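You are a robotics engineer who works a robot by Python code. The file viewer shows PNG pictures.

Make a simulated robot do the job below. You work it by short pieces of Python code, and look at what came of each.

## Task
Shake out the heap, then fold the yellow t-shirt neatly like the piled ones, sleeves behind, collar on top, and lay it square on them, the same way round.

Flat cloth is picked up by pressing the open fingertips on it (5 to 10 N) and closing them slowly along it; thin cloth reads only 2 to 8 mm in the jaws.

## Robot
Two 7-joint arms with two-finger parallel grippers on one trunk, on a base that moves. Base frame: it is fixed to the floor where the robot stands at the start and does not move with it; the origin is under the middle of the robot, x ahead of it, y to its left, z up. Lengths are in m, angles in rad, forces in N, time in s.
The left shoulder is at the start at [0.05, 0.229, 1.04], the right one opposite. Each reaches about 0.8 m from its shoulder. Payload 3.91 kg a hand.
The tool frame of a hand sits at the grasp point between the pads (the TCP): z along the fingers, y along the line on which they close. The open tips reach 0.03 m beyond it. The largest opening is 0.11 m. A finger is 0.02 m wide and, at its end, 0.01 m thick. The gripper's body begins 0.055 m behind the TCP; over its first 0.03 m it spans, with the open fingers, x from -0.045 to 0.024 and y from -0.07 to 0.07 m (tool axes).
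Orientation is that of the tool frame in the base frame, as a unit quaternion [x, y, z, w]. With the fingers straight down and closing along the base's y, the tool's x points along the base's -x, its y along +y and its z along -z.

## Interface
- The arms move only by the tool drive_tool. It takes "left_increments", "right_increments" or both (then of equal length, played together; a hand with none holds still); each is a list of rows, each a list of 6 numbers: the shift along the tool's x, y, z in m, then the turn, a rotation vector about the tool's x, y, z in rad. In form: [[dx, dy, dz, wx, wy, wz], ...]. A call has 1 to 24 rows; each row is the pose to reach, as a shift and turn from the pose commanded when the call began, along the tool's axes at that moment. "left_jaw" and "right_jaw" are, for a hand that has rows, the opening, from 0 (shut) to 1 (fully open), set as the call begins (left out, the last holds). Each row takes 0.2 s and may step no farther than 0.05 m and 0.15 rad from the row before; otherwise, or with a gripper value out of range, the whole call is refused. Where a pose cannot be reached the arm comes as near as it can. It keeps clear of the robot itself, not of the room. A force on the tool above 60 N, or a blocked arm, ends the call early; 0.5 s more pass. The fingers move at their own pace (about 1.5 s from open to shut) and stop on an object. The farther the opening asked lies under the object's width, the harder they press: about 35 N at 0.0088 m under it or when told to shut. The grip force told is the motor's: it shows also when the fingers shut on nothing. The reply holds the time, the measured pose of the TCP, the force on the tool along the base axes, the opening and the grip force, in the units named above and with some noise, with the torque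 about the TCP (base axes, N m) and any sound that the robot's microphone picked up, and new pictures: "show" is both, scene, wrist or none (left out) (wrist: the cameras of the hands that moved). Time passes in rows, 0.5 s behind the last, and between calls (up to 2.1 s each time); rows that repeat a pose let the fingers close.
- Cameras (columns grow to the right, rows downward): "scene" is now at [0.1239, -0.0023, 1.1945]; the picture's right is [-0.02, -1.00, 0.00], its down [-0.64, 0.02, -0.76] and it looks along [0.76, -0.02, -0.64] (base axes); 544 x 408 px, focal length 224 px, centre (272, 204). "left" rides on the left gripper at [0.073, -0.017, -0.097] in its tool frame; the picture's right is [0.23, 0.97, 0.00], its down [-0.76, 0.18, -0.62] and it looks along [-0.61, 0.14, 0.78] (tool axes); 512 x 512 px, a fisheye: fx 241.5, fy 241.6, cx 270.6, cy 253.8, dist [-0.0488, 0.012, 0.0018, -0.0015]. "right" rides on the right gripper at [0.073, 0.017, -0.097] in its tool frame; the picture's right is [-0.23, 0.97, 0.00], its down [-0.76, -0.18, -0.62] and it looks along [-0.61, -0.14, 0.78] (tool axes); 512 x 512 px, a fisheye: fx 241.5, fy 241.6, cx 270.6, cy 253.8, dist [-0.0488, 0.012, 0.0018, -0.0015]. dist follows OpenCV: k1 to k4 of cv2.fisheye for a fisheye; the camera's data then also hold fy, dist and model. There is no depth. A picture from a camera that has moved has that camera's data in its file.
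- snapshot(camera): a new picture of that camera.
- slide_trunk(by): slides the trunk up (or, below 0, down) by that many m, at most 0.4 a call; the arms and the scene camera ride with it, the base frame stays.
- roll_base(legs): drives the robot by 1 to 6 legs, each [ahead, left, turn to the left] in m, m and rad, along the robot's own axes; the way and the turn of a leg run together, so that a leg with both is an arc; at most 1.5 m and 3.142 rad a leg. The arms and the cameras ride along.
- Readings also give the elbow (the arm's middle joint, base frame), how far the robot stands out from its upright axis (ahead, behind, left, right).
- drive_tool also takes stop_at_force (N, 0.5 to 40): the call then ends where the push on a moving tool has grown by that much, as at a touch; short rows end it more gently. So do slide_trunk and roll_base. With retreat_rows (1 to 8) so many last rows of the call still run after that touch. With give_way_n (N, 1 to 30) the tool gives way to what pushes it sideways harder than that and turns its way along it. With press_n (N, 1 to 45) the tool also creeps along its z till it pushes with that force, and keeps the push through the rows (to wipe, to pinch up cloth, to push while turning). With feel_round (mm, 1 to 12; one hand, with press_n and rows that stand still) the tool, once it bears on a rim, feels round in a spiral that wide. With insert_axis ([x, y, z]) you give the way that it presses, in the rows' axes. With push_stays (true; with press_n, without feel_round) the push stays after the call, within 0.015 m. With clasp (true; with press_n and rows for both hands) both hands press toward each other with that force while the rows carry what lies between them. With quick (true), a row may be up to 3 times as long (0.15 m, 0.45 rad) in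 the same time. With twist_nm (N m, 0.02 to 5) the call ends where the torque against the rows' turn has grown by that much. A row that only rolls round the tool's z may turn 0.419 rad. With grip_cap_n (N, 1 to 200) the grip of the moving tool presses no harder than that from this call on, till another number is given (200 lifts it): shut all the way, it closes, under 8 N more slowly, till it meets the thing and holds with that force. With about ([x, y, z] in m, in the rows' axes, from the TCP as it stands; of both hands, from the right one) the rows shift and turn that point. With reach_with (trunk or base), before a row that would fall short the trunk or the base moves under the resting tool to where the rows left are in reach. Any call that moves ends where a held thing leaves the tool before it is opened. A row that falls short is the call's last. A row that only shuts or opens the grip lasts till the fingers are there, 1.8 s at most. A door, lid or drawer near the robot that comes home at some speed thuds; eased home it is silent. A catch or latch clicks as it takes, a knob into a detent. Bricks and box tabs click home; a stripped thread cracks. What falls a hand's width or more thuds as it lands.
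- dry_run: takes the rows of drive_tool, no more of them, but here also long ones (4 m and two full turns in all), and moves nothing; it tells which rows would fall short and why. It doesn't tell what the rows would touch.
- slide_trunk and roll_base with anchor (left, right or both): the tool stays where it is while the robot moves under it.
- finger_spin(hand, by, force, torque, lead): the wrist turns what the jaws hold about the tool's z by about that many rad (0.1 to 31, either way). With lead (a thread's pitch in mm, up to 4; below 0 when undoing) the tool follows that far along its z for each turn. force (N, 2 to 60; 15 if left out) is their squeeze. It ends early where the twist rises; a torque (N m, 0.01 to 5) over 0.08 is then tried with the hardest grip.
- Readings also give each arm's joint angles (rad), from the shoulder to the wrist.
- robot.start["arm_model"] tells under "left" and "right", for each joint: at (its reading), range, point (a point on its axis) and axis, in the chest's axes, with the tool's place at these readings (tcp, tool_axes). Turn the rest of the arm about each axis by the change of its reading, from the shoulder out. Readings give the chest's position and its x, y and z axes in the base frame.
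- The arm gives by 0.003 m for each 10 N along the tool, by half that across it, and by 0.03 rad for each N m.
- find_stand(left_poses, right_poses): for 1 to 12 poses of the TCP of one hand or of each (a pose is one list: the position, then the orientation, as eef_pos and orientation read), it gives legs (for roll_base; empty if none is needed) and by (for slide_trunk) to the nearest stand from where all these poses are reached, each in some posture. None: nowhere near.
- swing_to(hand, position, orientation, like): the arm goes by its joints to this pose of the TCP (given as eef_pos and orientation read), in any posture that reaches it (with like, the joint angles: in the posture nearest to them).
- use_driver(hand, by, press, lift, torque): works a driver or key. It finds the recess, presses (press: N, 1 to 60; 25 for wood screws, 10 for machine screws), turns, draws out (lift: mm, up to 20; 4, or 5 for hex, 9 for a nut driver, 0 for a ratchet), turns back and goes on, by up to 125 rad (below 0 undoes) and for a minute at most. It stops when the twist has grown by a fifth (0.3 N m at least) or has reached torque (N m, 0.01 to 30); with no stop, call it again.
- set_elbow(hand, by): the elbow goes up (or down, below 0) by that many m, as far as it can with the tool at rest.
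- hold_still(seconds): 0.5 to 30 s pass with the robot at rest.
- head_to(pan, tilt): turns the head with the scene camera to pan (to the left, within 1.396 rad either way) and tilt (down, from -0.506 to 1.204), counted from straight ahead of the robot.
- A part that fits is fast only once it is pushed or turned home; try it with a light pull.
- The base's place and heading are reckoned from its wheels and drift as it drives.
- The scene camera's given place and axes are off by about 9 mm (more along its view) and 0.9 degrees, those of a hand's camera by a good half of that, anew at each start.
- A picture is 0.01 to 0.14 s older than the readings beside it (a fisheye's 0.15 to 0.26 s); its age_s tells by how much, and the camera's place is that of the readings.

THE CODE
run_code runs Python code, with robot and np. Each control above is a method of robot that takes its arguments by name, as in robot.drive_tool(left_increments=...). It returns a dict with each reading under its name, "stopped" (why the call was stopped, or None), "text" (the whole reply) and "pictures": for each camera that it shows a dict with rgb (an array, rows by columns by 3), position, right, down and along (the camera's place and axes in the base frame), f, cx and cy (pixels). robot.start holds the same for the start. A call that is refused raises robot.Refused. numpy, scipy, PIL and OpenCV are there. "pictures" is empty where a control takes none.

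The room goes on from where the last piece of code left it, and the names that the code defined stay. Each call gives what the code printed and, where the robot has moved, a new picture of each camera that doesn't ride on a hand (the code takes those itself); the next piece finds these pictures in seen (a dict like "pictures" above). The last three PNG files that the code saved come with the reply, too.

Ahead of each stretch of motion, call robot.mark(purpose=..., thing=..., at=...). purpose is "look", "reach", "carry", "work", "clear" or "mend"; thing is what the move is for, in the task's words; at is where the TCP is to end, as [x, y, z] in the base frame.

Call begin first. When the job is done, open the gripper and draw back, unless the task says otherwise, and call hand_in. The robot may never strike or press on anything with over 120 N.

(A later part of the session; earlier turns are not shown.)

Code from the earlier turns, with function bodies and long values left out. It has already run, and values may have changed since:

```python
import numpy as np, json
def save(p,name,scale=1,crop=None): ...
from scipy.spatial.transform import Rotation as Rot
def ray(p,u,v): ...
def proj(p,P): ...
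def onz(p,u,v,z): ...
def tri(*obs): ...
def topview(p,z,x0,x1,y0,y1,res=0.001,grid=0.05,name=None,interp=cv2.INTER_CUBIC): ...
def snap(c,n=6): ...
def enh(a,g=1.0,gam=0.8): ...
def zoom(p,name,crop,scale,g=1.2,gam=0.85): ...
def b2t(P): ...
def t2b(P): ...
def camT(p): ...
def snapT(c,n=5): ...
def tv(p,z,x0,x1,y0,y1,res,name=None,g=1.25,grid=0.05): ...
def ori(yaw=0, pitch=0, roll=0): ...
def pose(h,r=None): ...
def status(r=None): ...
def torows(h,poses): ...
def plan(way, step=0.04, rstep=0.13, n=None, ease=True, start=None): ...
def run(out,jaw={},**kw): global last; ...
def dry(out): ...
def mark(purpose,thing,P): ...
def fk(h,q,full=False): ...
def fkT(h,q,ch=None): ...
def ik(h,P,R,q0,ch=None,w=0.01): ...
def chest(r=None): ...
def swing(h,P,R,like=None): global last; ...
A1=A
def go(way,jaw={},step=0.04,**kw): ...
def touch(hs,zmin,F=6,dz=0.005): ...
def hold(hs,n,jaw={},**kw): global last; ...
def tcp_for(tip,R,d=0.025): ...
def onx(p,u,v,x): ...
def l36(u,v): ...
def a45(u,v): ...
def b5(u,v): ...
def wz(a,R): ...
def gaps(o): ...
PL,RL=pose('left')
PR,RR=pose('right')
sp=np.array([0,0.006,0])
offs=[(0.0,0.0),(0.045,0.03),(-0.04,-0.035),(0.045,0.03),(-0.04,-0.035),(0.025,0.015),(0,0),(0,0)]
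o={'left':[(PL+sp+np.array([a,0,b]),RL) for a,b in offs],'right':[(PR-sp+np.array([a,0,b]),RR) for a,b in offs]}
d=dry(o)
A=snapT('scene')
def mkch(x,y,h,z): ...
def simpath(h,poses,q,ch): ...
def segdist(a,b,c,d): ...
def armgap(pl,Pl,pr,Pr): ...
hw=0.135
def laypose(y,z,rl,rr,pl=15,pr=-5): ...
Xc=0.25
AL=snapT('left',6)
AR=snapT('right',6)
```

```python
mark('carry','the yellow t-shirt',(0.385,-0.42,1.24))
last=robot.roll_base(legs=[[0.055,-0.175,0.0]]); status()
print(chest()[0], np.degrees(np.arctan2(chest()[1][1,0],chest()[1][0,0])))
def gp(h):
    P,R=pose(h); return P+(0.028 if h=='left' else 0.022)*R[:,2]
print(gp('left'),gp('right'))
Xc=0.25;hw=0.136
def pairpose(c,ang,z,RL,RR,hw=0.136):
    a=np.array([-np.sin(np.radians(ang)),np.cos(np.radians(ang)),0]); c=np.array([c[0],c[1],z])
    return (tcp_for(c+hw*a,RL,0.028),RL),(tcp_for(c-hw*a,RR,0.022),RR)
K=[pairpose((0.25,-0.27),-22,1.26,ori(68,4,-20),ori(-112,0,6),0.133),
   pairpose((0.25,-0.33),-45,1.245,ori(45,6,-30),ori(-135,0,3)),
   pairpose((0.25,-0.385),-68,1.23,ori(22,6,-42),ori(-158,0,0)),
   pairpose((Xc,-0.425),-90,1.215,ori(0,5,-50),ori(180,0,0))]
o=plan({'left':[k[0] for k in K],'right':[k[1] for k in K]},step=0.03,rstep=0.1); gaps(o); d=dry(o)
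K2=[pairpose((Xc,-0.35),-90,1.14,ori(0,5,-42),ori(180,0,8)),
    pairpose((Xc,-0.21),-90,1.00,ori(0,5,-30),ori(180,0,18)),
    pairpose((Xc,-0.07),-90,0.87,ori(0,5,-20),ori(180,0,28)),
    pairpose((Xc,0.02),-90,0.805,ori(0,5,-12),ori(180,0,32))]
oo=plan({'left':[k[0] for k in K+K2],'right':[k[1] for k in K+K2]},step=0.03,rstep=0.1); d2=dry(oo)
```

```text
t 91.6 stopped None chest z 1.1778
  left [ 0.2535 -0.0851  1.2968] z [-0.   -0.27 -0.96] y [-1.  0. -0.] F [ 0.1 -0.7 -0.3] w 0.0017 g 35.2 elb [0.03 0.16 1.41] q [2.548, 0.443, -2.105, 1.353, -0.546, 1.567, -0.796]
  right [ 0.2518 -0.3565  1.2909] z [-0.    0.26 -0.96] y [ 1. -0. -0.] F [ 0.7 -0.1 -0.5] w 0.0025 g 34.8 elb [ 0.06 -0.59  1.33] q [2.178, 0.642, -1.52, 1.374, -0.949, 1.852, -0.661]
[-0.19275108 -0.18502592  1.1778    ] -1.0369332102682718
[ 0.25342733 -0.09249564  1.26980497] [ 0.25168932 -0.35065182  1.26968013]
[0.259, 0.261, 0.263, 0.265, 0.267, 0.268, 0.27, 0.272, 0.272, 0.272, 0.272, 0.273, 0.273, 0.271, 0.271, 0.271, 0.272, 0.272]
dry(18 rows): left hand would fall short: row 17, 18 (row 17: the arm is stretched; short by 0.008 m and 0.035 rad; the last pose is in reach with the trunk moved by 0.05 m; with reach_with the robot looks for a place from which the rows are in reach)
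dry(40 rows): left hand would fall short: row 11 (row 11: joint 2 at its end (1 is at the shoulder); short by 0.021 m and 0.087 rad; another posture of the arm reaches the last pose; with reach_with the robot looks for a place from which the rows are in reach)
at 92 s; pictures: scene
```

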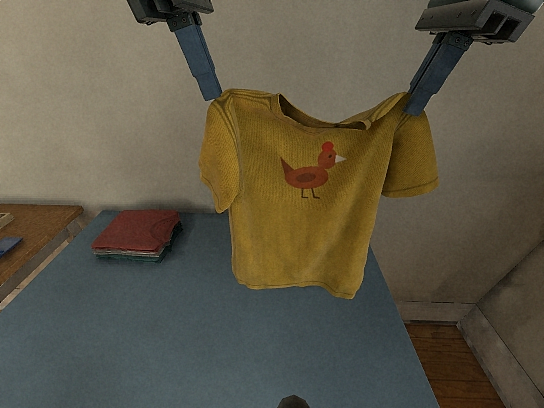

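```python
hw=0.134
K=[pairpose((0.25,-0.27),-22,1.26,ori(68,8,-18),ori(-112,0,6),0.132),
   pairpose((0.25,-0.33),-45,1.245,ori(45,14,-28),ori(-135,-2,3),hw),
   pairpose((0.25,-0.38),-68,1.23,ori(22,20,-38),ori(-158,-4,2),hw),
   pairpose((Xc,-0.42),-90,1.21,ori(0,25,-46),ori(180,-5,3),hw)]
o=plan({'left':[k[0] for k in K],'right':[k[1] for k in K]},step=0.03,rstep=0.1); d=dry(o)
K2=[pairpose((Xc,-0.35),-90,1.14,ori(0,22,-40),ori(180,-5,10),hw),
    pairpose((Xc,-0.21),-90,1.00,ori(0,18,-30),ori(180,-5,20),hw),
    pairpose((Xc,-0.07),-90,0.87,ori(0,12,-20),ori(180,-3,28),hw),
    pairpose((Xc,0.02),-90,0.805,ori(0,10,-12),ori(180,0,32),hw)]
oo=plan({'left':[k[0] for k in K+K2],'right':[k[1] for k in K+K2]},step=0.03,rstep=0.1); d2=dry(oo)
if 'every row' in d['text'] and 'every row' in d2['text']:
    mark('carry','the yellow t-shirt',K[-1][0][0])
    run(o)
    last=robot.head_to(pan=-0.1,tilt=0.75); status()
    AR=snapT('right',4); A=snapT('scene'); AL=snapT('left',4)
    zoom(A,'a.png',(200,0,544,400),2.6,1.3)
    zoom(AL,'b.png',(0,0,512,400),2,1.0)
    zoom(AR,'c.png',(0,0,512,400),2,1.0)
```

```text
dry(19 rows): every row is in reach
dry(42 rows): every row is in reach
t 99.1 stopped None chest z 1.1776
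  left [ 0.3756 -0.3997  1.2277] z [ 0.29 -0.72 -0.63] y [ 0.3   0.7  -0.65] F [-0.  -0.6 -0.5] w 0.0017 g 35.2 elb [ 0.14 -0.03  1.29] q [1.967, -0.152, -1.67, 0.801, -0.974, 0.864, -2.407]
  right [ 0.1179 -0.4208  1.2321] z [-0.09  0.05 -0.99] y [-0.01 -1.   -0.05] F [ 0.4  0.2 -0.2] w 0.0025 g 34.8 elb [-0.04 -0.66  1.33] q [2.539, 0.965, -1.887, 1.963, -0.778, 1.833, 1.016]
at 99 s; pictures: scene, a.png, b.png, c.png
```

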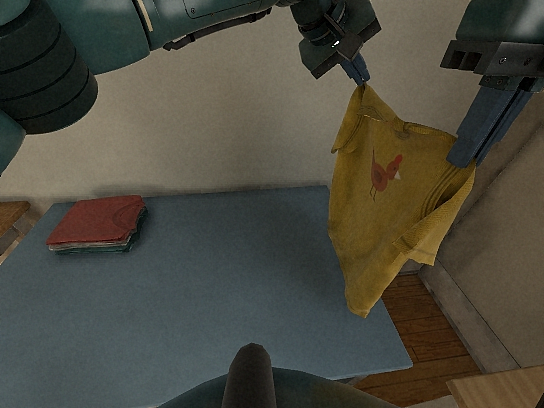

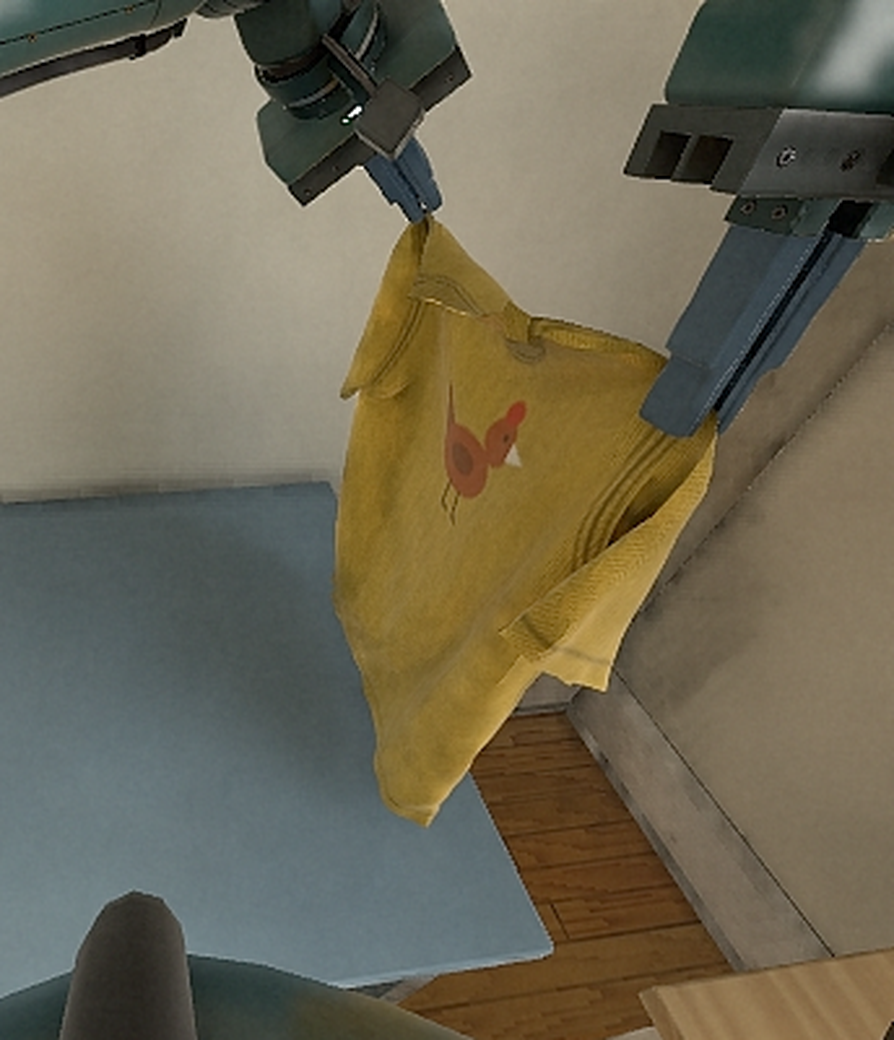

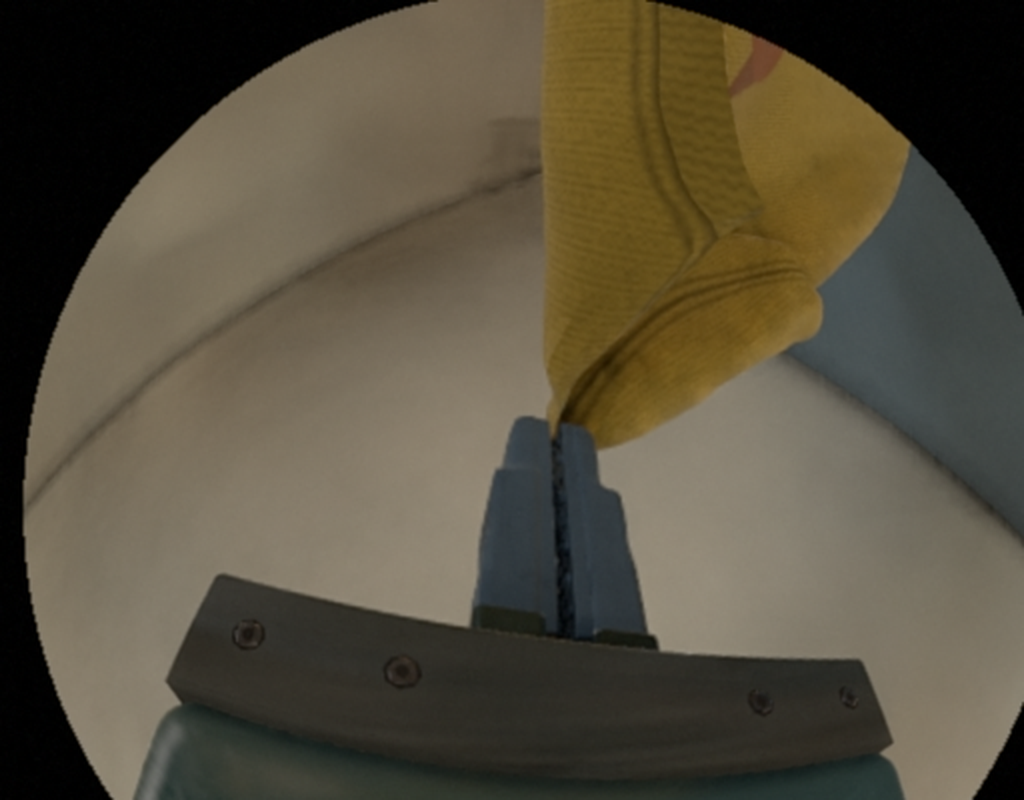

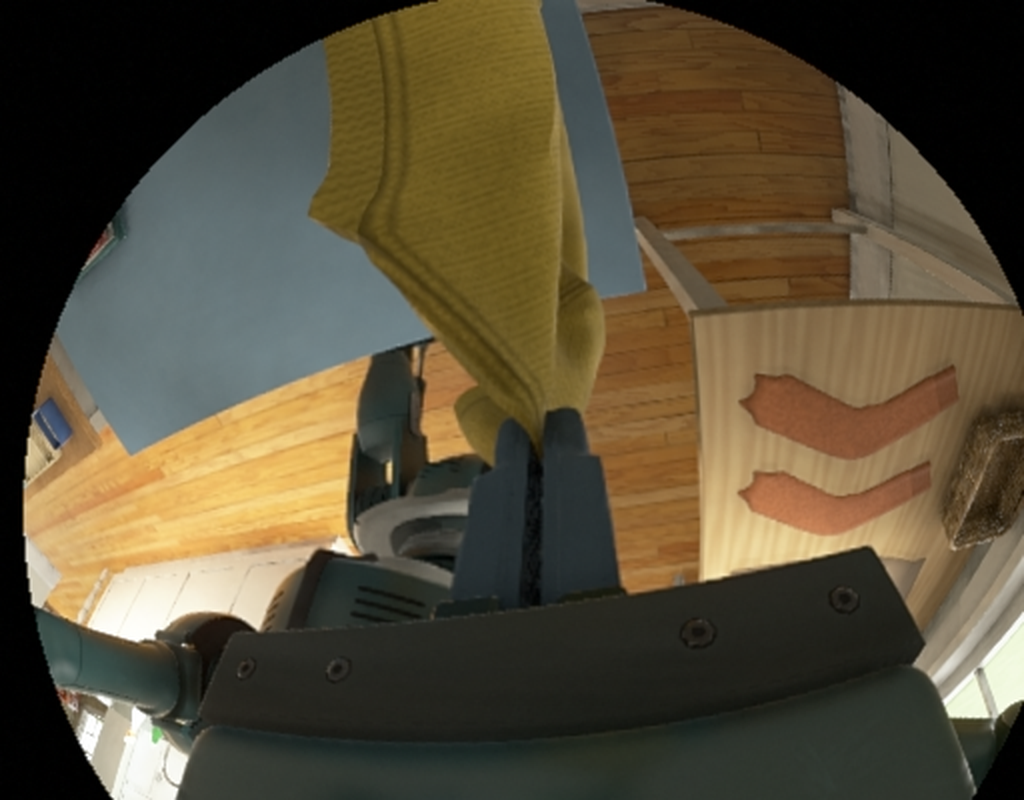

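```python
K2=[pairpose((Xc,-0.375),-90,1.17,ori(0,23,-42),ori(180,-5,8),hw),
    pairpose((Xc,-0.29),-90,1.11,ori(0,20,-38),ori(180,-5,13),hw),
    pairpose((Xc,-0.18),-90,1.00,ori(0,17,-32),ori(180,-5,20),hw),
    pairpose((Xc,-0.06),-90,0.89,ori(0,12,-25),ori(180,-3,26),hw),
    pairpose((Xc,0.005),-90,0.85,ori(0,10,-20),ori(180,0,28),hw)]
o=plan({'left':[k[0] for k in K2],'right':[k[1] for k in K2]},step=0.036,rstep=0.1); d=dry(o)
if 'every row' in d['text']:
    mark('work','lay the yellow t-shirt flat',K2[-1][0][0])
    run(o); status()
    AR=snapT('right',4); A=snapT('scene'); AL=snapT('left',4)
    zoom(A,'a.png',(120,140,440,380),3.6,1.4)
    zoom(AL,'b.png',(0,0,512,400),2,1.0)
    zoom(AR,'c.png',(0,0,512,400),2,1.0)
```

```text
dry(16 rows): every row is in reach
t 103.6 stopped None chest z 1.1788
  left [0.3809 0.0141 0.8749] z [ 0.17 -0.35 -0.92] y [ 0.06  0.94 -0.34] F [-0.4 -0.7 -0.4] w 0.0017 g 34.7 elb [0.12 0.22 1.18] q [1.635, 0.672, -2.119, 1.326, -1.112, 0.763, -2.726]
  right [ 0.1147 -0.0051  0.8691] z [ 0.    0.47 -0.88] y [-0.   -0.88 -0.47] F [ 0.5 -0.3  0.2] w 0.0025 g 35.2 elb [ 0.15 -0.34  1.21] q [1.693, -0.204, -2.136, 1.677, -1.726, 0.51, 1.983]
  > left joints allow a turn about the tool's z of: [0.349, -5.934]
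  > right joints allow a turn about the tool's z of: [1.745, -4.887]
at 104 s; pictures: scene, a.png, b.png, c.png
```

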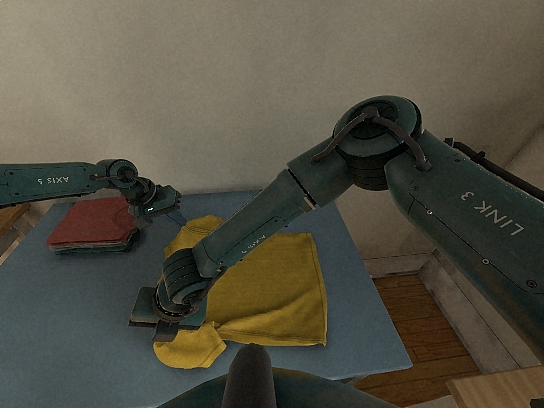

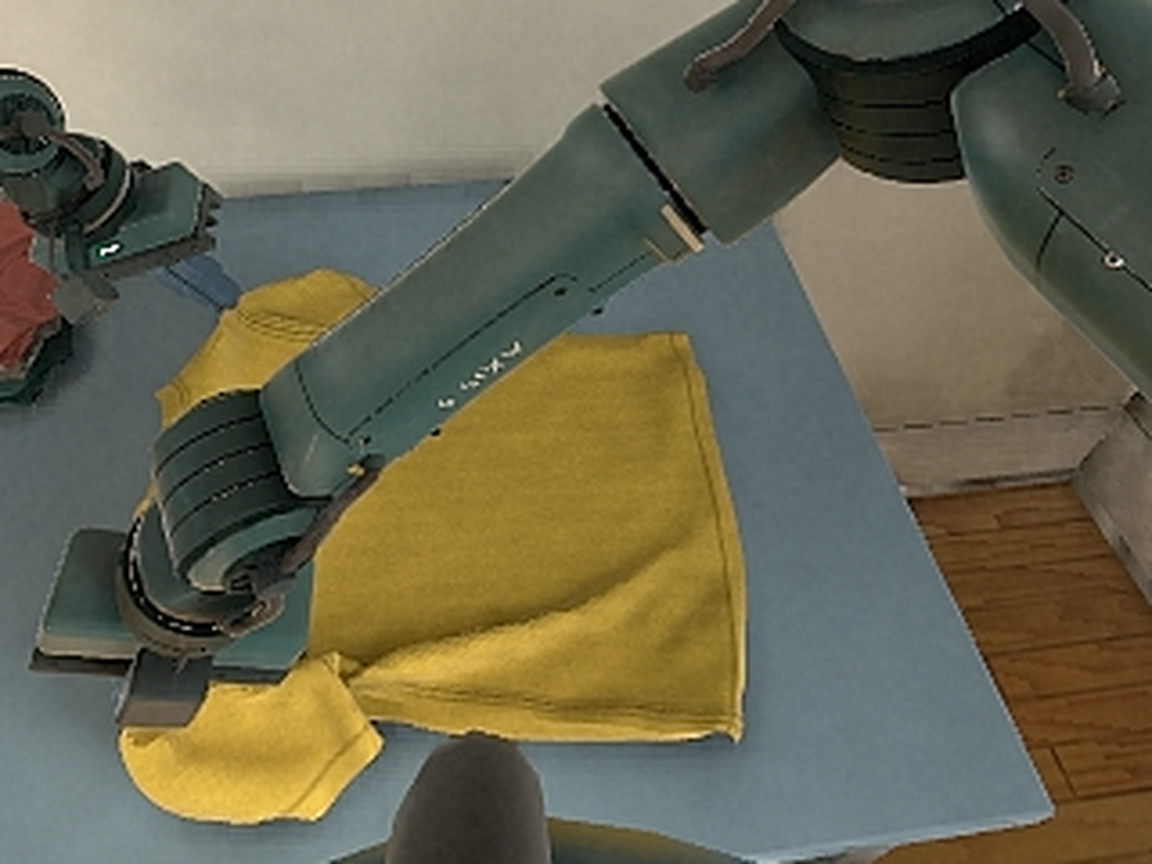

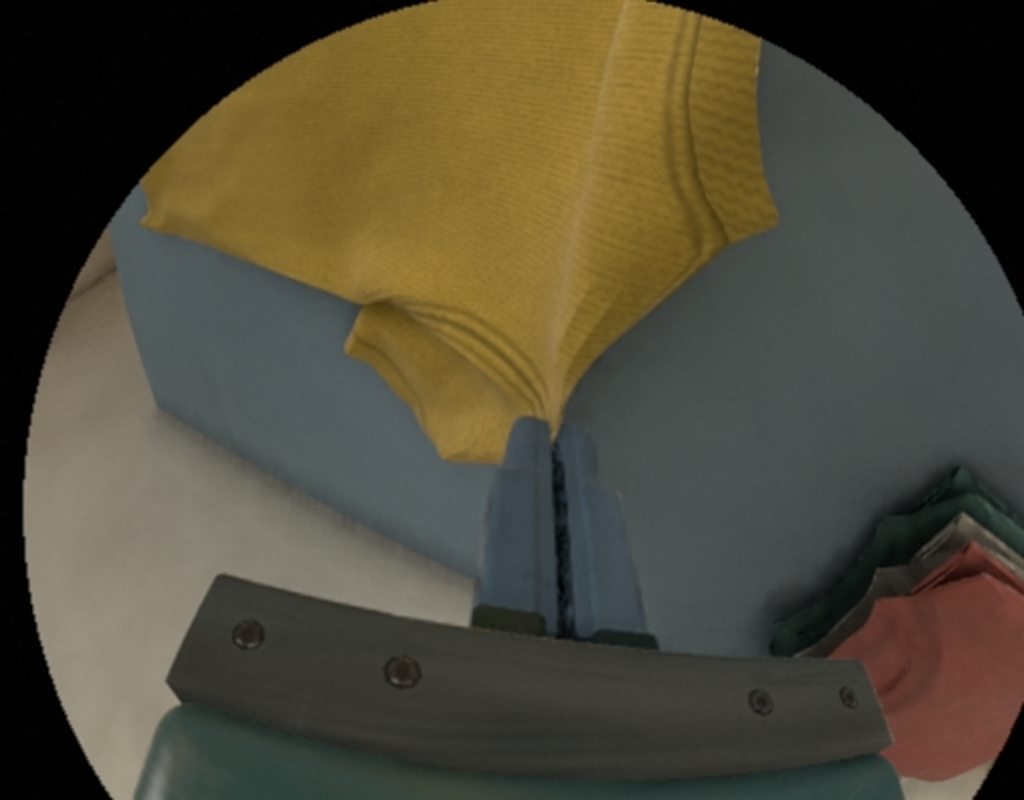

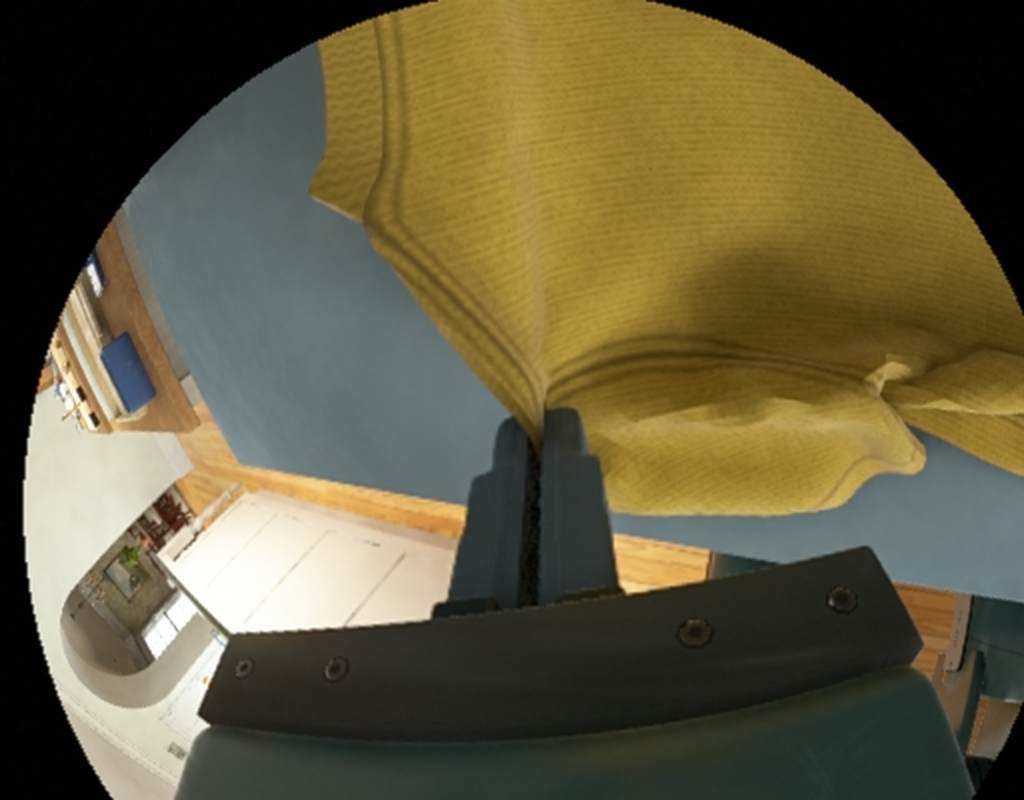

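```python
RLe=ori(0,10,-18); RRe=ori(180,0,26)
o=plan({'left':[(tcp_for((Xc+hw-0.002,0.028,0.797),RLe,0.028),RLe)],'right':[(tcp_for((Xc-hw+0.002,0.028,0.804),RRe,0.022),RRe)]},step=0.018,rstep=0.1); d=dry(o)
if 'every row' in d['text']:
    run(o); status()
    mark('clear','the yellow t-shirt',(0.40,0.0,0.98))
    hold(['left','right'],2,jaw={'left':0.2,'right':0.2}); status()
    PL,_=pose('left'); PR,_=pose('right')
    o=plan({'left':[(PL+[0,0.012,0.06],None),((0.42,-0.02,0.97),ori(0,15,-10))],'right':[(PR+[0,-0.012,0.06],None),((0.15,-0.22,0.99),ori(-140,0,12))]},step=0.035); d=dry(o)
```

```text
dry(4 rows): every row is in reach
t 105.2 stopped None chest z 1.1791
  left [0.3767 0.0366 0.8228] z [ 0.16 -0.31 -0.94] y [ 0.05  0.95 -0.3 ] F [ 0.3 -0.5  0.1] w 0.0017 g 35.2 elb [0.12 0.22 1.15] q [1.496, 0.675, -2.066, 1.246, -1.187, 0.742, -2.758]
  right [0.1185 0.0181 0.8242] z [-0.    0.44 -0.9 ] y [ 0.01 -0.9  -0.44] F [-0.  -0.4  0.5] w 0.0025 g 34.7 elb [ 0.15 -0.33  1.13] q [1.443, -0.23, -2.063, 1.491, -1.803, 0.653, 1.84]
  > left joints allow a turn about the tool's z of: [0.175, -5.934]
  > right joints allow a turn about the tool's z of: [1.745, -4.887]
t 105.9 stopped None chest z 1.179
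  left [0.3766 0.0367 0.8227] z [ 0.16 -0.31 -0.94] y [ 0.05  0.95 -0.3 ] F [ 0.1 -0.3  0. ] w 0.0216 g 0.1 elb [0.12 0.22 1.15] q [1.497, 0.675, -2.066, 1.246, -1.187, 0.742, -2.758]
  right [0.1184 0.0185 0.8242] z [-0.    0.44 -0.9 ] y [ 0.   -0.9  -0.44] F [ 0.2 -0.3  0.4] w 0.0224 g 0.0 elb [ 0.15 -0.33  1.13] q [1.445, -0.236, -2.063, 1.485, -1.792, 0.661, 1.834]
  > left joints allow a turn about the tool's z of: [0.175, -5.934]
  > right joints allow a turn about the tool's z of: [1.745, -4.887]
dry(12 rows): every row is in reach
at 106 s; pictures: scene
```

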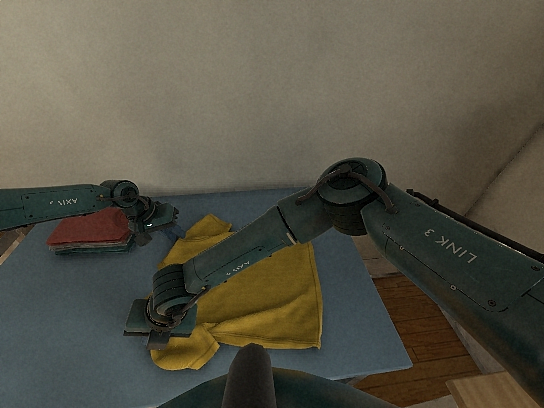

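```python
o=plan({'left':[(PL+[0,0.012,0.06],None),((0.24,0.04,1.03),ori(90))],'right':[(PR+[0,-0.012,0.06],None),((0.22,-0.31,1.03),ori(-90))]},step=0.04); d=dry(o)
ZT=0.78
def fixS(p):
    # scene camera reads about 4.5 px low and 0.7 px left against the fingertips
    q=dict(p); q['cx']=p['cx']-0.7; q['cy']=p['cy']+4.5; return q
def fixL(p):
    q=dict(p); q['cx']=p['cx']+1.5; q['cy']=p['cy']+3; return q
def fixR(p):
    q=dict(p); q['cx']=p['cx']+2; q['cy']=p['cy']+1; return q
def look(n=5):
    global A,AL,AR
    A=fixS(snapT('scene',n)); AL=fixL(snapT('left',n)); AR=fixR(snapT('right',n))
if 'every row' in d['text']:
    run(o,jaw={'left':0.4,'right':0.4}); status()
    look()
    tv(A,ZT+0.004,-0.02,0.55,-0.5,0.15,0.0006,'a.png',1.6); tv(AL,ZT+0.004,-0.02,0.55,-0.5,0.15,0.0006,'b.png',1.3); tv(AR,ZT+0.004,-0.02,0.55,-0.5,0.15,0.0006,'c.png',1.2)
```

```text
dry(15 rows): every row is in reach
t 109.5 stopped None chest z 1.1784
  left [0.2405 0.0399 1.0307] z [ 0.  0. -1.] y [-1.    0.01  0.  ] F [-0.1 -0.1 -0.6] w 0.0437 g 0.1 elb [0.05 0.26 1.29] q [2.161, 0.855, -2.178, 1.925, -1.26, 1.321, -0.644]
  right [ 0.2186 -0.311   1.0296] z [ 0. -0. -1.] y [ 1. -0.  0.] F [ 0.3 -0.4  0.2] w 0.0445 g 0.0 elb [ 0.1  -0.59  1.25] q [1.871, 0.628, -1.792, 1.922, -1.36, 1.452, -0.335]
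  > left joints allow a turn about the tool's z of: [2.269, -3.665]
  > right joints allow a turn about the tool's z of: [3.665, -2.618]
at 110 s; pictures: scene, a.png, b.png, c.png
```

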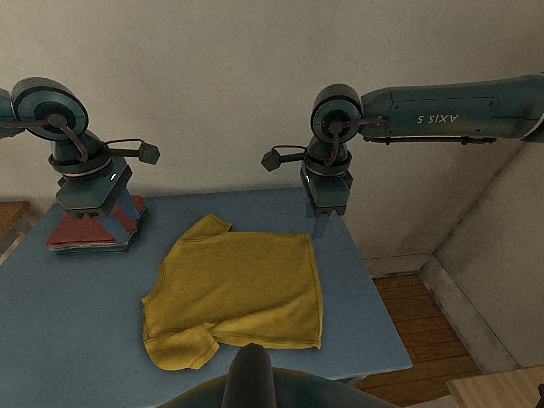

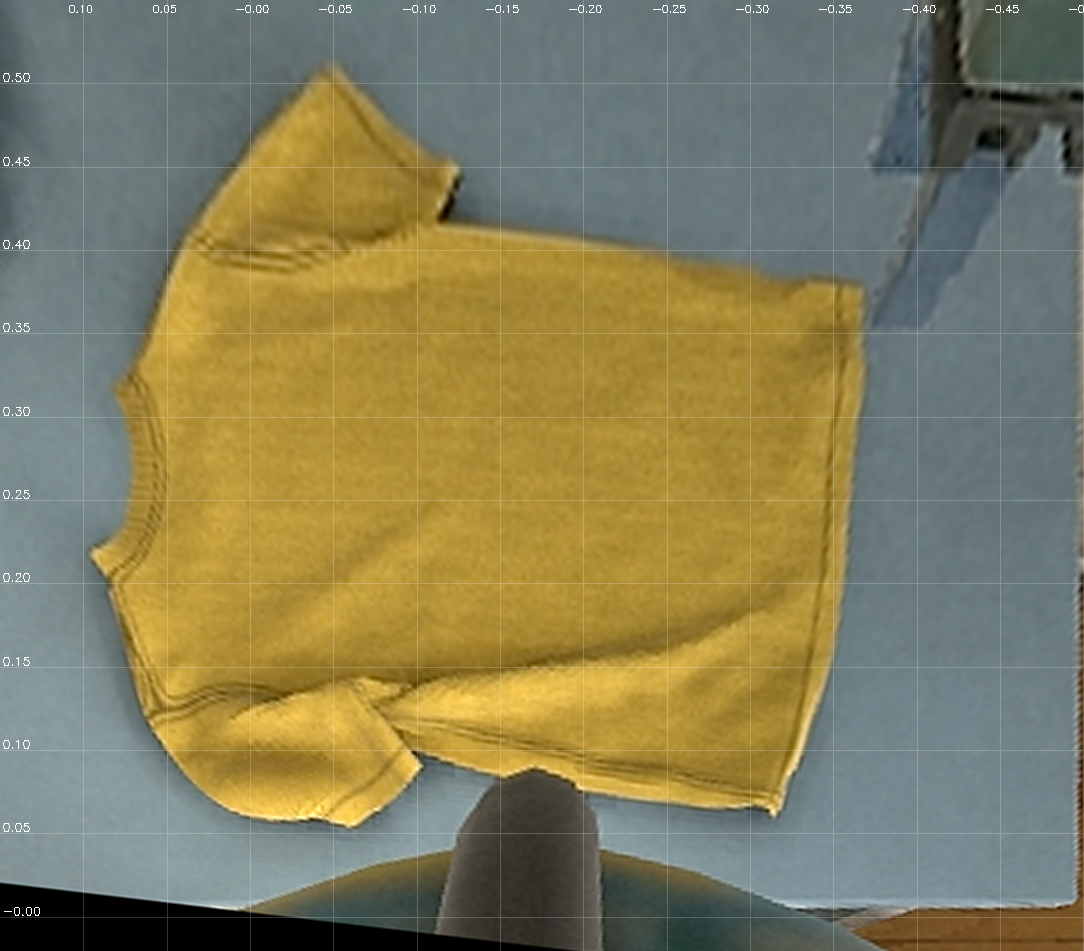

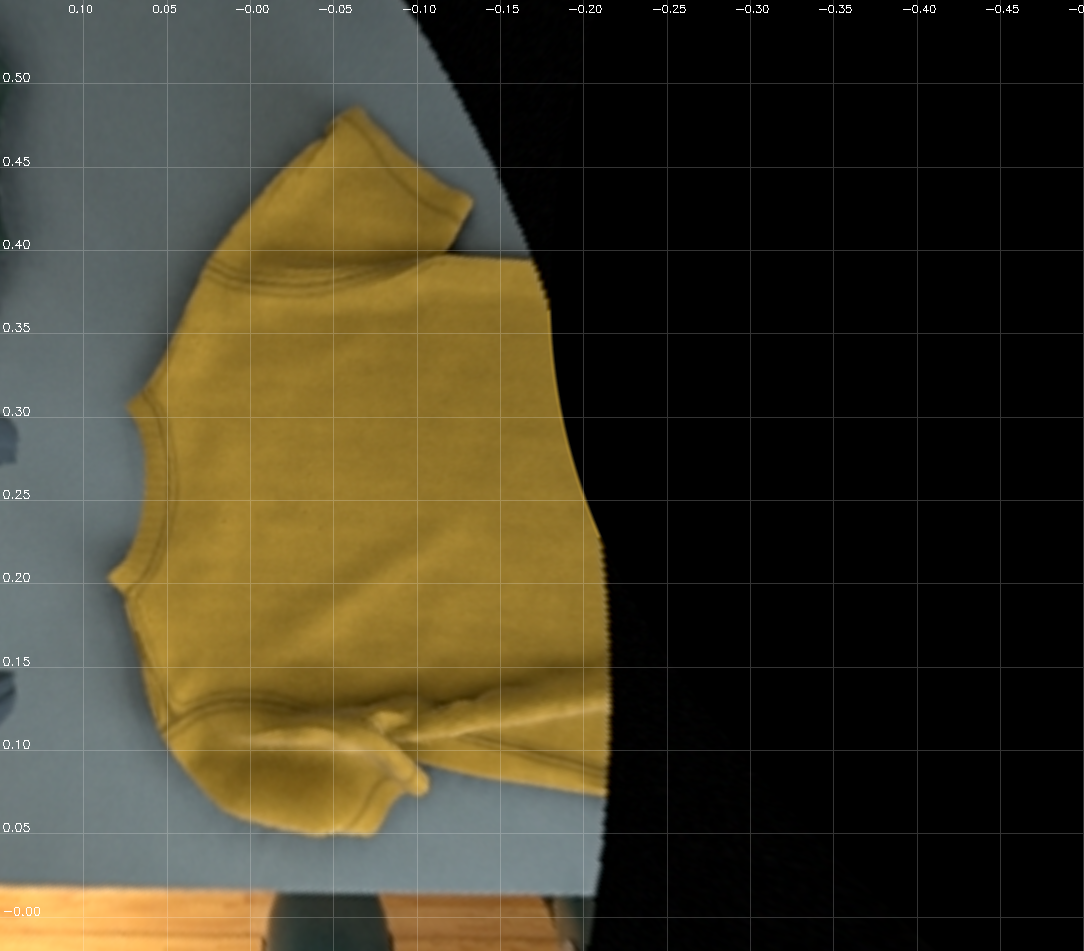

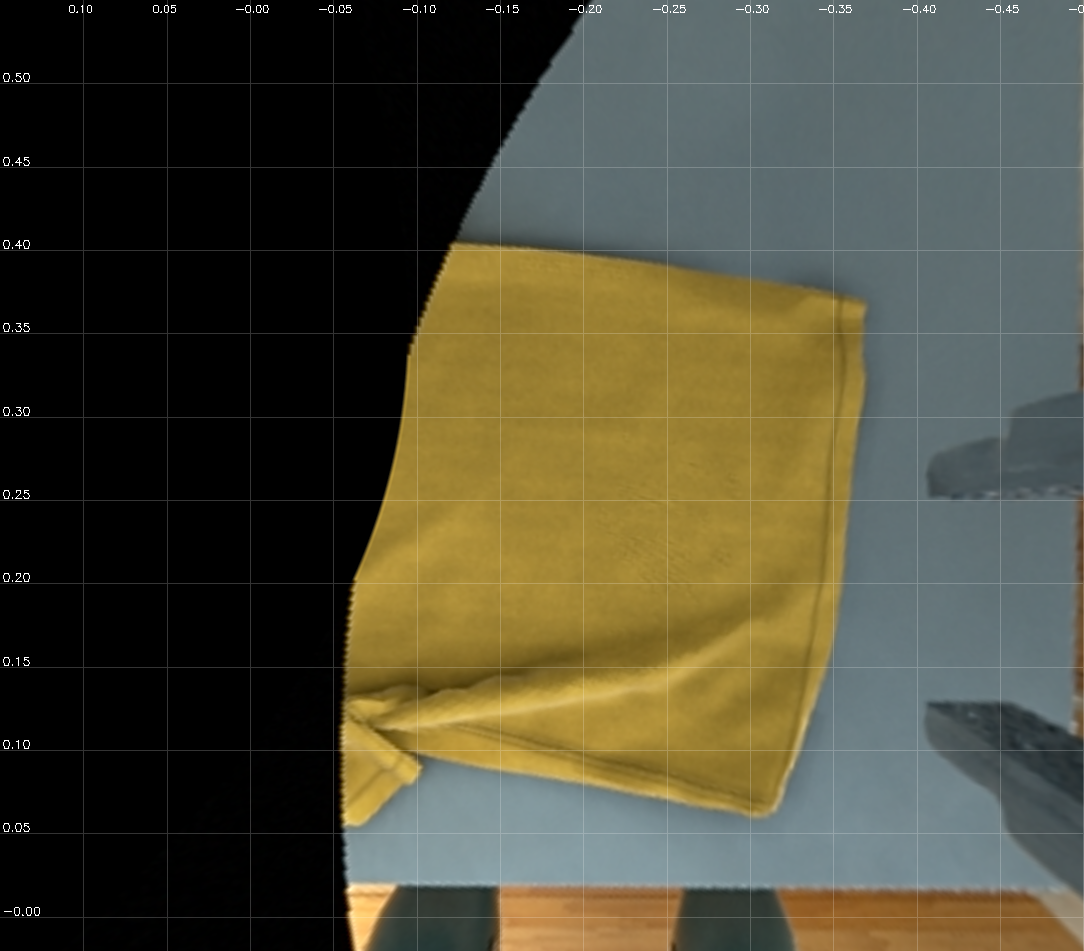

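```python
FL0=(A,AL,AR)
SO=np.array([0.254,0.079]); ang=np.radians(5.5)
eu=np.array([-np.sin(ang),-np.cos(ang)]); ev=np.array([np.cos(ang),-np.sin(ang)])
def uv2(u,v,z): return np.r_[SO+u*eu+v*ev,z]
def touv(P): d=np.asarray(P)[:2]-SO; return np.array([d@eu,d@ev]).round(4)
o=plan({'left':[((0.075,-0.065,0.885),ori(100))],'right':[((0.068,-0.295,0.875),ori(-98))]},step=0.04); d=dry(o)
if 'every row' in d['text']:
    mark('reach','the near sleeve and hem corner of the yellow t-shirt',(0.075,-0.07,0.81))
    run(o,jaw={'left':0.42,'right':0.42}); status()
    look()
    tv(AL,ZT+0.008,-0.01,0.2,-0.18,0.10,0.00025,'a.png',1.3,0.02); tv(AR,ZT+0.004,-0.01,0.2,-0.38,-0.15,0.00025,'b.png',1.2,0.02)
    zoom(AL,'c.png',(100,20,450,320),3,1.2)
```

```text
dry(7 rows): every row is in reach
t 111.5 stopped None chest z 1.1805
  left [ 0.0746 -0.0654  0.8847] z [-0.  0. -1.] y [-0.98 -0.18  0.  ] F [ 0.  -0.2 -0.1] w 0.0468 g 0.0 elb [0.13 0.19 1.22] q [1.78, 0.553, -2.236, 2.386, -1.866, 1.068, 0.473]
  right [ 0.0682 -0.2944  0.8744] z [ 0.  0. -1.] y [ 0.99 -0.14  0.  ] F [0.1 0.4 0.3] w 0.0445 g 0.0 elb [ 0.12 -0.57  1.17] q [1.567, 0.567, -2.056, 2.351, -1.932, 1.232, 0.398]
  > left joints allow a turn about the tool's z of: [3.491, -2.618]
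  > right joints allow a turn about the tool's z of: [2.793, -3.665]
at 112 s; pictures: scene, a.png, b.png, c.png
```

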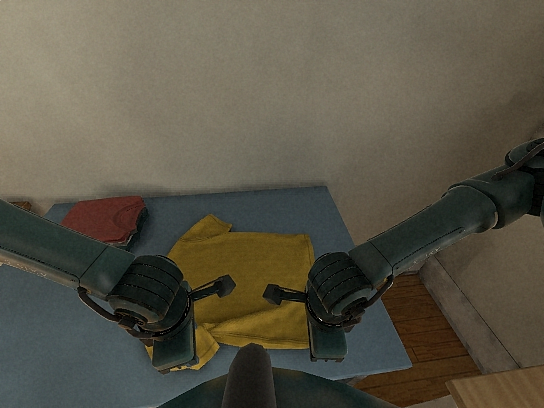

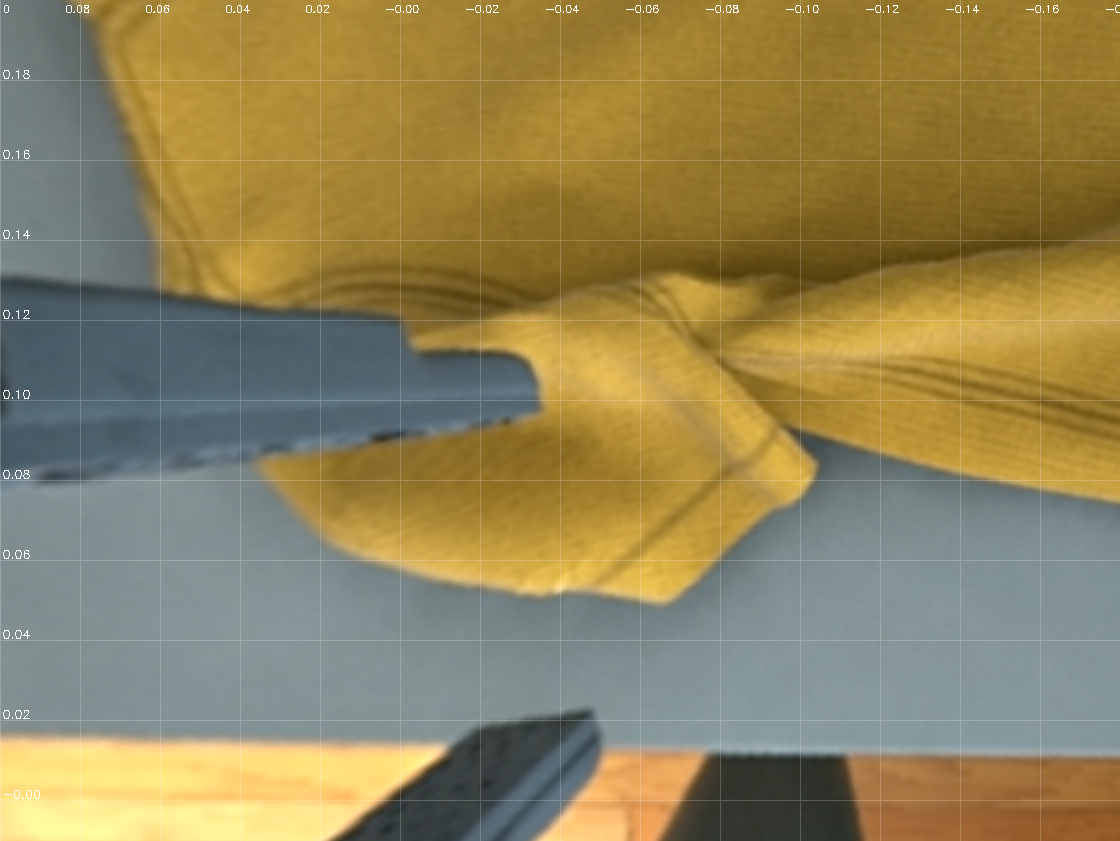

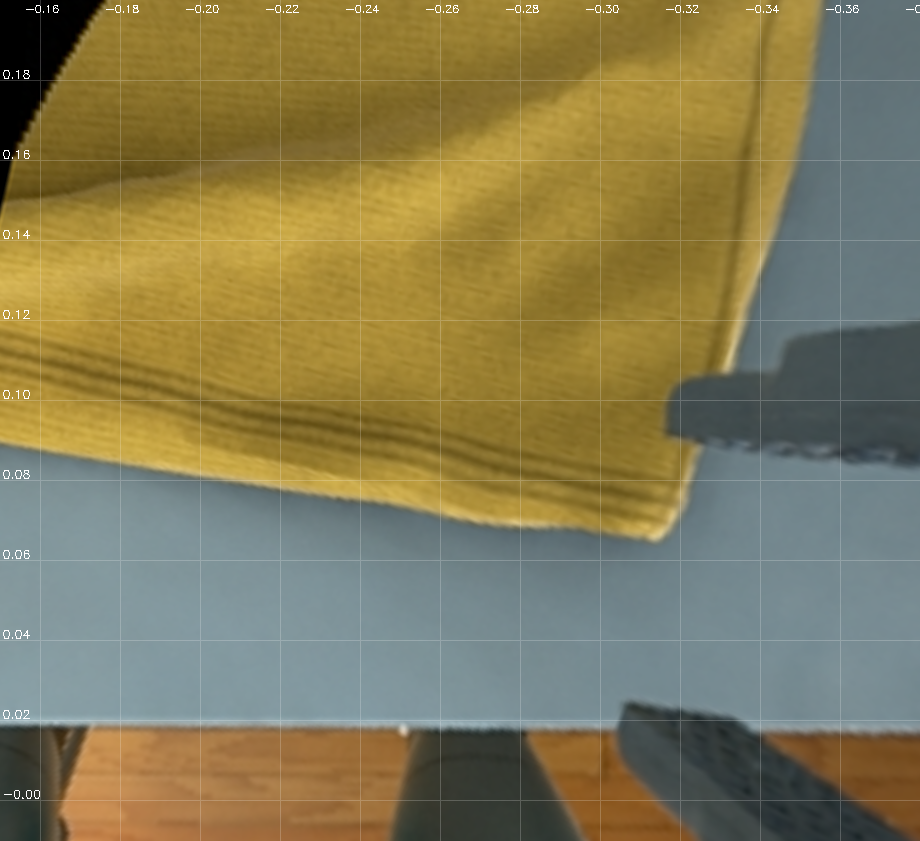

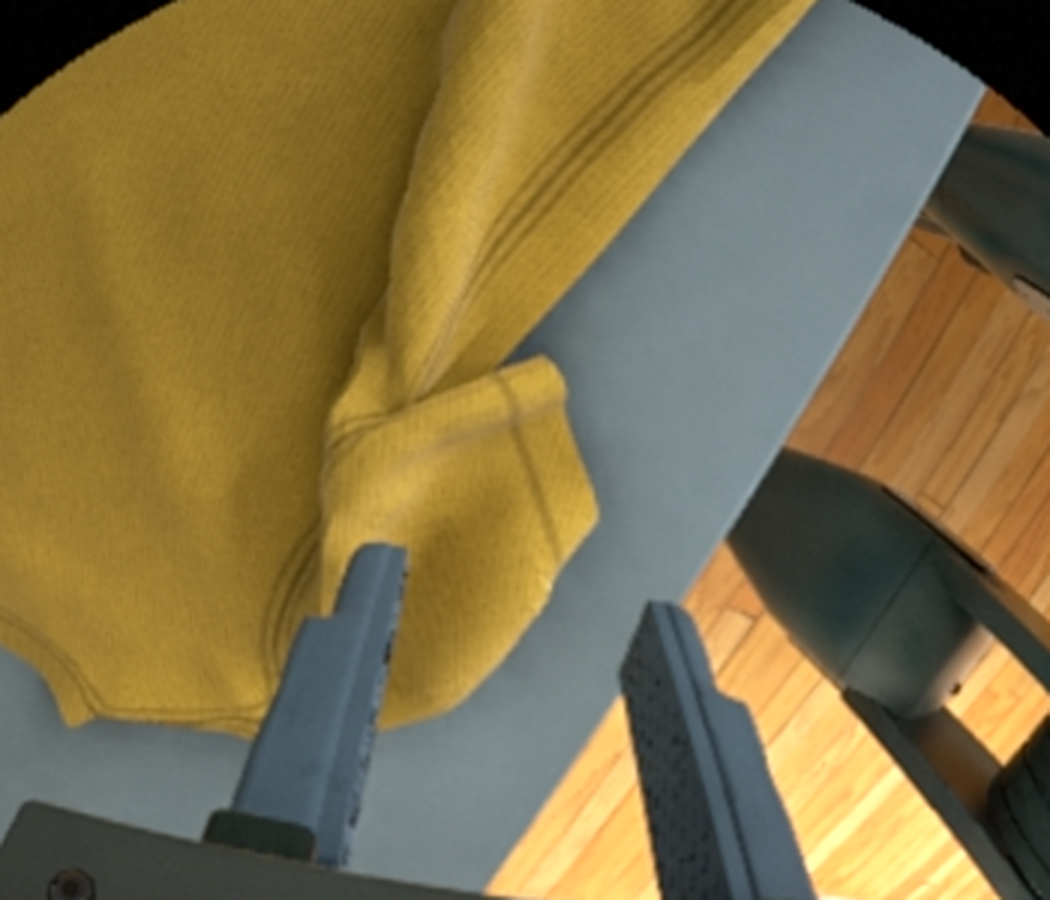

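```python
def tx(R,a): return R@Rot.from_euler('x',a,degrees=True).as_matrix()
RLg=tx(ori(134),2); RRg=tx(ori(-97),-2)
o=plan({'left':[(tcp_for((0.072,-0.0845,0.825),RLg,0.03),RLg),(tcp_for((0.072,-0.0845,0.790),RLg,0.03),RLg)],
        'right':[(tcp_for((0.072,-0.297,0.82),RRg,0.03),RRg),(tcp_for((0.072,-0.297,0.790),RRg,0.03),RRg)]},step=0.02); d=dry(o)
if 'every row' in d['text']:
    run(o,jaw={'left':0.4,'right':0.4}); status()
    mark('work','the near sleeve and hem corner of the yellow t-shirt',(0.072,-0.0845,0.812))
    hold(['left','right'],6,press_n=6); status()
    look()
    zoom(AL,'a.png',(130,70,430,320),3,1.2); zoom(AR,'b.png',(130,70,430,320),3,1.2)
```

```text
dry(7 rows): every row is in reach
t 113.4 stopped None chest z 1.1808
  left [ 0.0719 -0.0851  0.8195] z [ 0.03  0.02 -1.  ] y [-0.72 -0.69 -0.04] F [-0.1 -0.2 -0.2] w 0.0437 g 0.0 elb [0.15 0.16 1.16] q [1.531, 0.454, -2.234, 2.257, -2.1, 1.119, 1.166]
  right [ 0.0716 -0.2977  0.8198] z [ 0.03 -0.   -1.  ] y [ 0.99 -0.12  0.03] F [0.  0.  0.4] w 0.0445 g 0.0 elb [ 0.12 -0.56  1.14] q [1.442, 0.541, -2.142, 2.258, -2.124, 1.183, 0.398]
  > left joints allow a turn about the tool's z of: [4.363, -2.618]
  > right joints allow a turn about the tool's z of: [3.491, -3.665]
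t 115.0 stopped None chest z 1.1809
  left [ 0.072  -0.0848  0.809 ] z [ 0.03  0.02 -1.  ] y [-0.72 -0.69 -0.04] F [ 0.1 -0.3  2.4] w 0.0437 g 0.6 elb [0.15 0.16 1.15] q [1.503, 0.449, -2.244, 2.232, -2.128, 1.112, 1.166]
  right [ 0.0717 -0.2977  0.8119] z [ 0.04 -0.   -1.  ] y [ 0.99 -0.12  0.04] F [-1.  -0.6  6. ] w 0.0445 g 0.1 elb [ 0.12 -0.56  1.13] q [1.422, 0.536, -2.15, 2.243, -2.152, 1.178, 0.403]
  > left joints allow a turn about the tool's z of: [4.363, -2.793]
  > right joints allow a turn about the tool's z of: [3.491, -3.665]
at 115 s; pictures: scene, a.png, b.png
```

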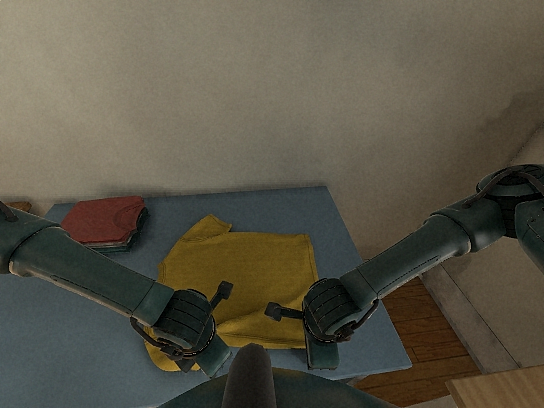

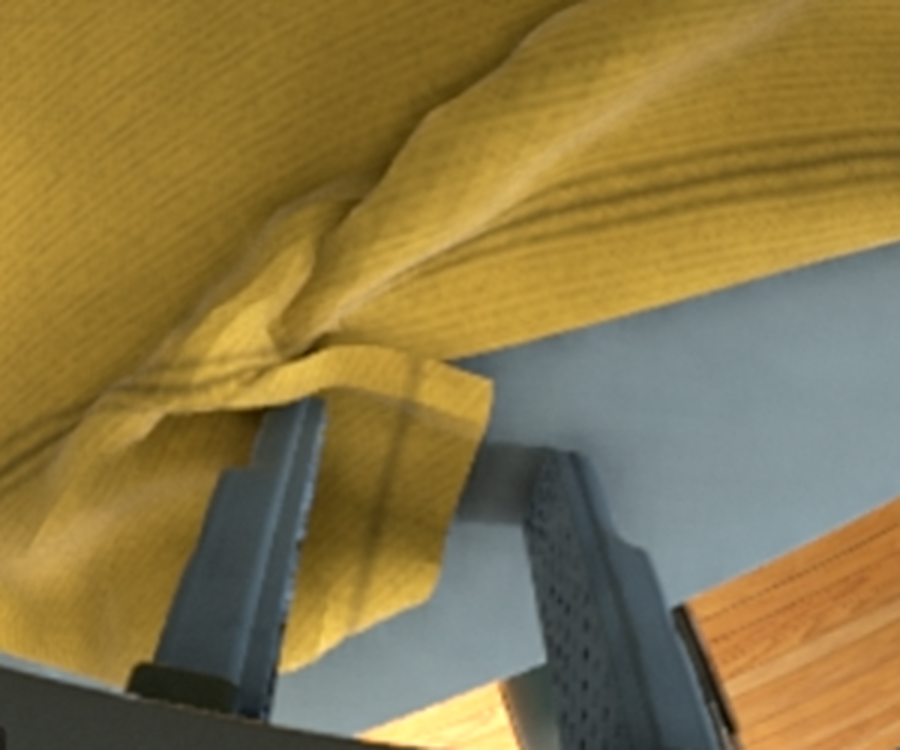

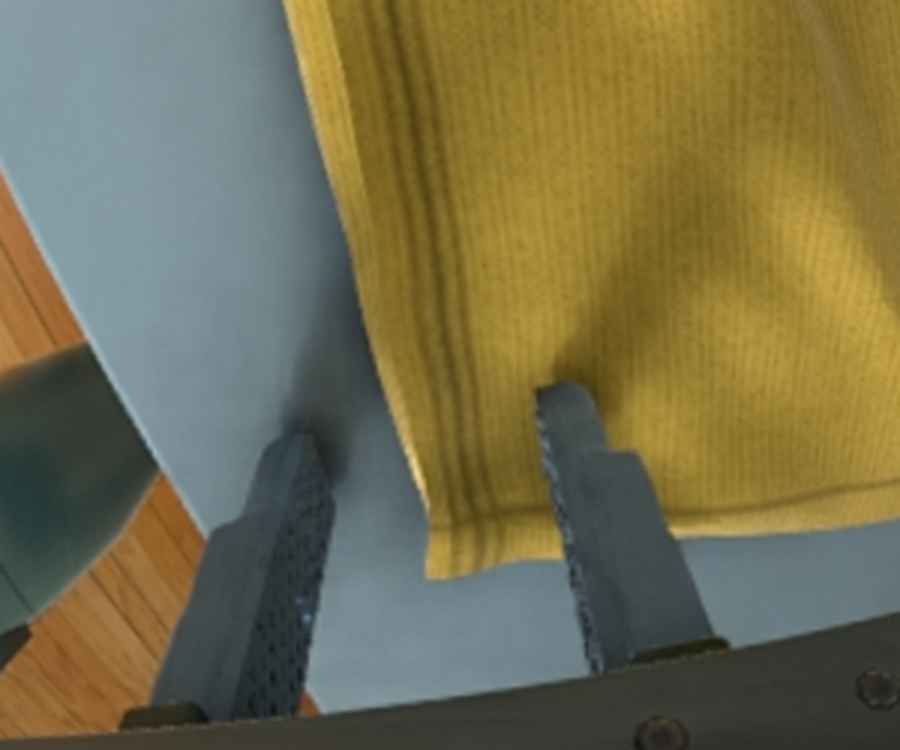

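```python
hold(['left','right'],3,press_n=6); status()
hold(['left','right'],4,jaw={'left':0,'right':0},press_n=6); status()
look()
zoom(AL,'a.png',(130,70,430,320),3,1.2); zoom(AR,'b.png',(130,70,430,320),3,1.2)
```

```text
t 115.8 stopped None chest z 1.1808
  left [ 0.0722 -0.0849  0.8087] z [ 0.03  0.02 -1.  ] y [-0.72 -0.69 -0.04] F [ 0.  -0.1  5.7] w 0.0437 g 0.4 elb [0.15 0.16 1.15] q [1.503, 0.445, -2.243, 2.229, -2.121, 1.112, 1.162]
  right [ 0.0716 -0.2977  0.8118] z [ 0.04 -0.   -1.  ] y [ 0.99 -0.12  0.04] F [-0.5 -0.6  5.9] w 0.0445 g 0.0 elb [ 0.12 -0.56  1.13] q [1.422, 0.536, -2.15, 2.243, -2.155, 1.178, 0.405]
  > left joints allow a turn about the tool's z of: [4.363, -2.793]
  > right joints allow a turn about the tool's z of: [3.491, -3.665]
t 117.4 stopped None chest z 1.1808
  left [ 0.0726 -0.0852  0.809 ] z [ 0.03  0.02 -1.  ] y [-0.72 -0.69 -0.04] F [1.1 1.3 6.2] w 0.0034 g 35.0 elb [0.15 0.16 1.15] q [1.503, 0.445, -2.241, 2.229, -2.119, 1.115, 1.162]
  right [ 0.072  -0.2971  0.8123] z [ 0.04 -0.   -1.  ] y [ 0.99 -0.12  0.04] F [ 1.4 -0.5  7.2] w 0.0025 g 35.4 elb [ 0.12 -0.56  1.13] q [1.422, 0.536, -2.149, 2.243, -2.155, 1.18, 0.405]
  > left joints allow a turn about the tool's z of: [4.363, -2.793]
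  > right joints allow a turn about the tool's z of: [3.491, -3.665]
at 117 s; pictures: scene, a.png, b.png
```

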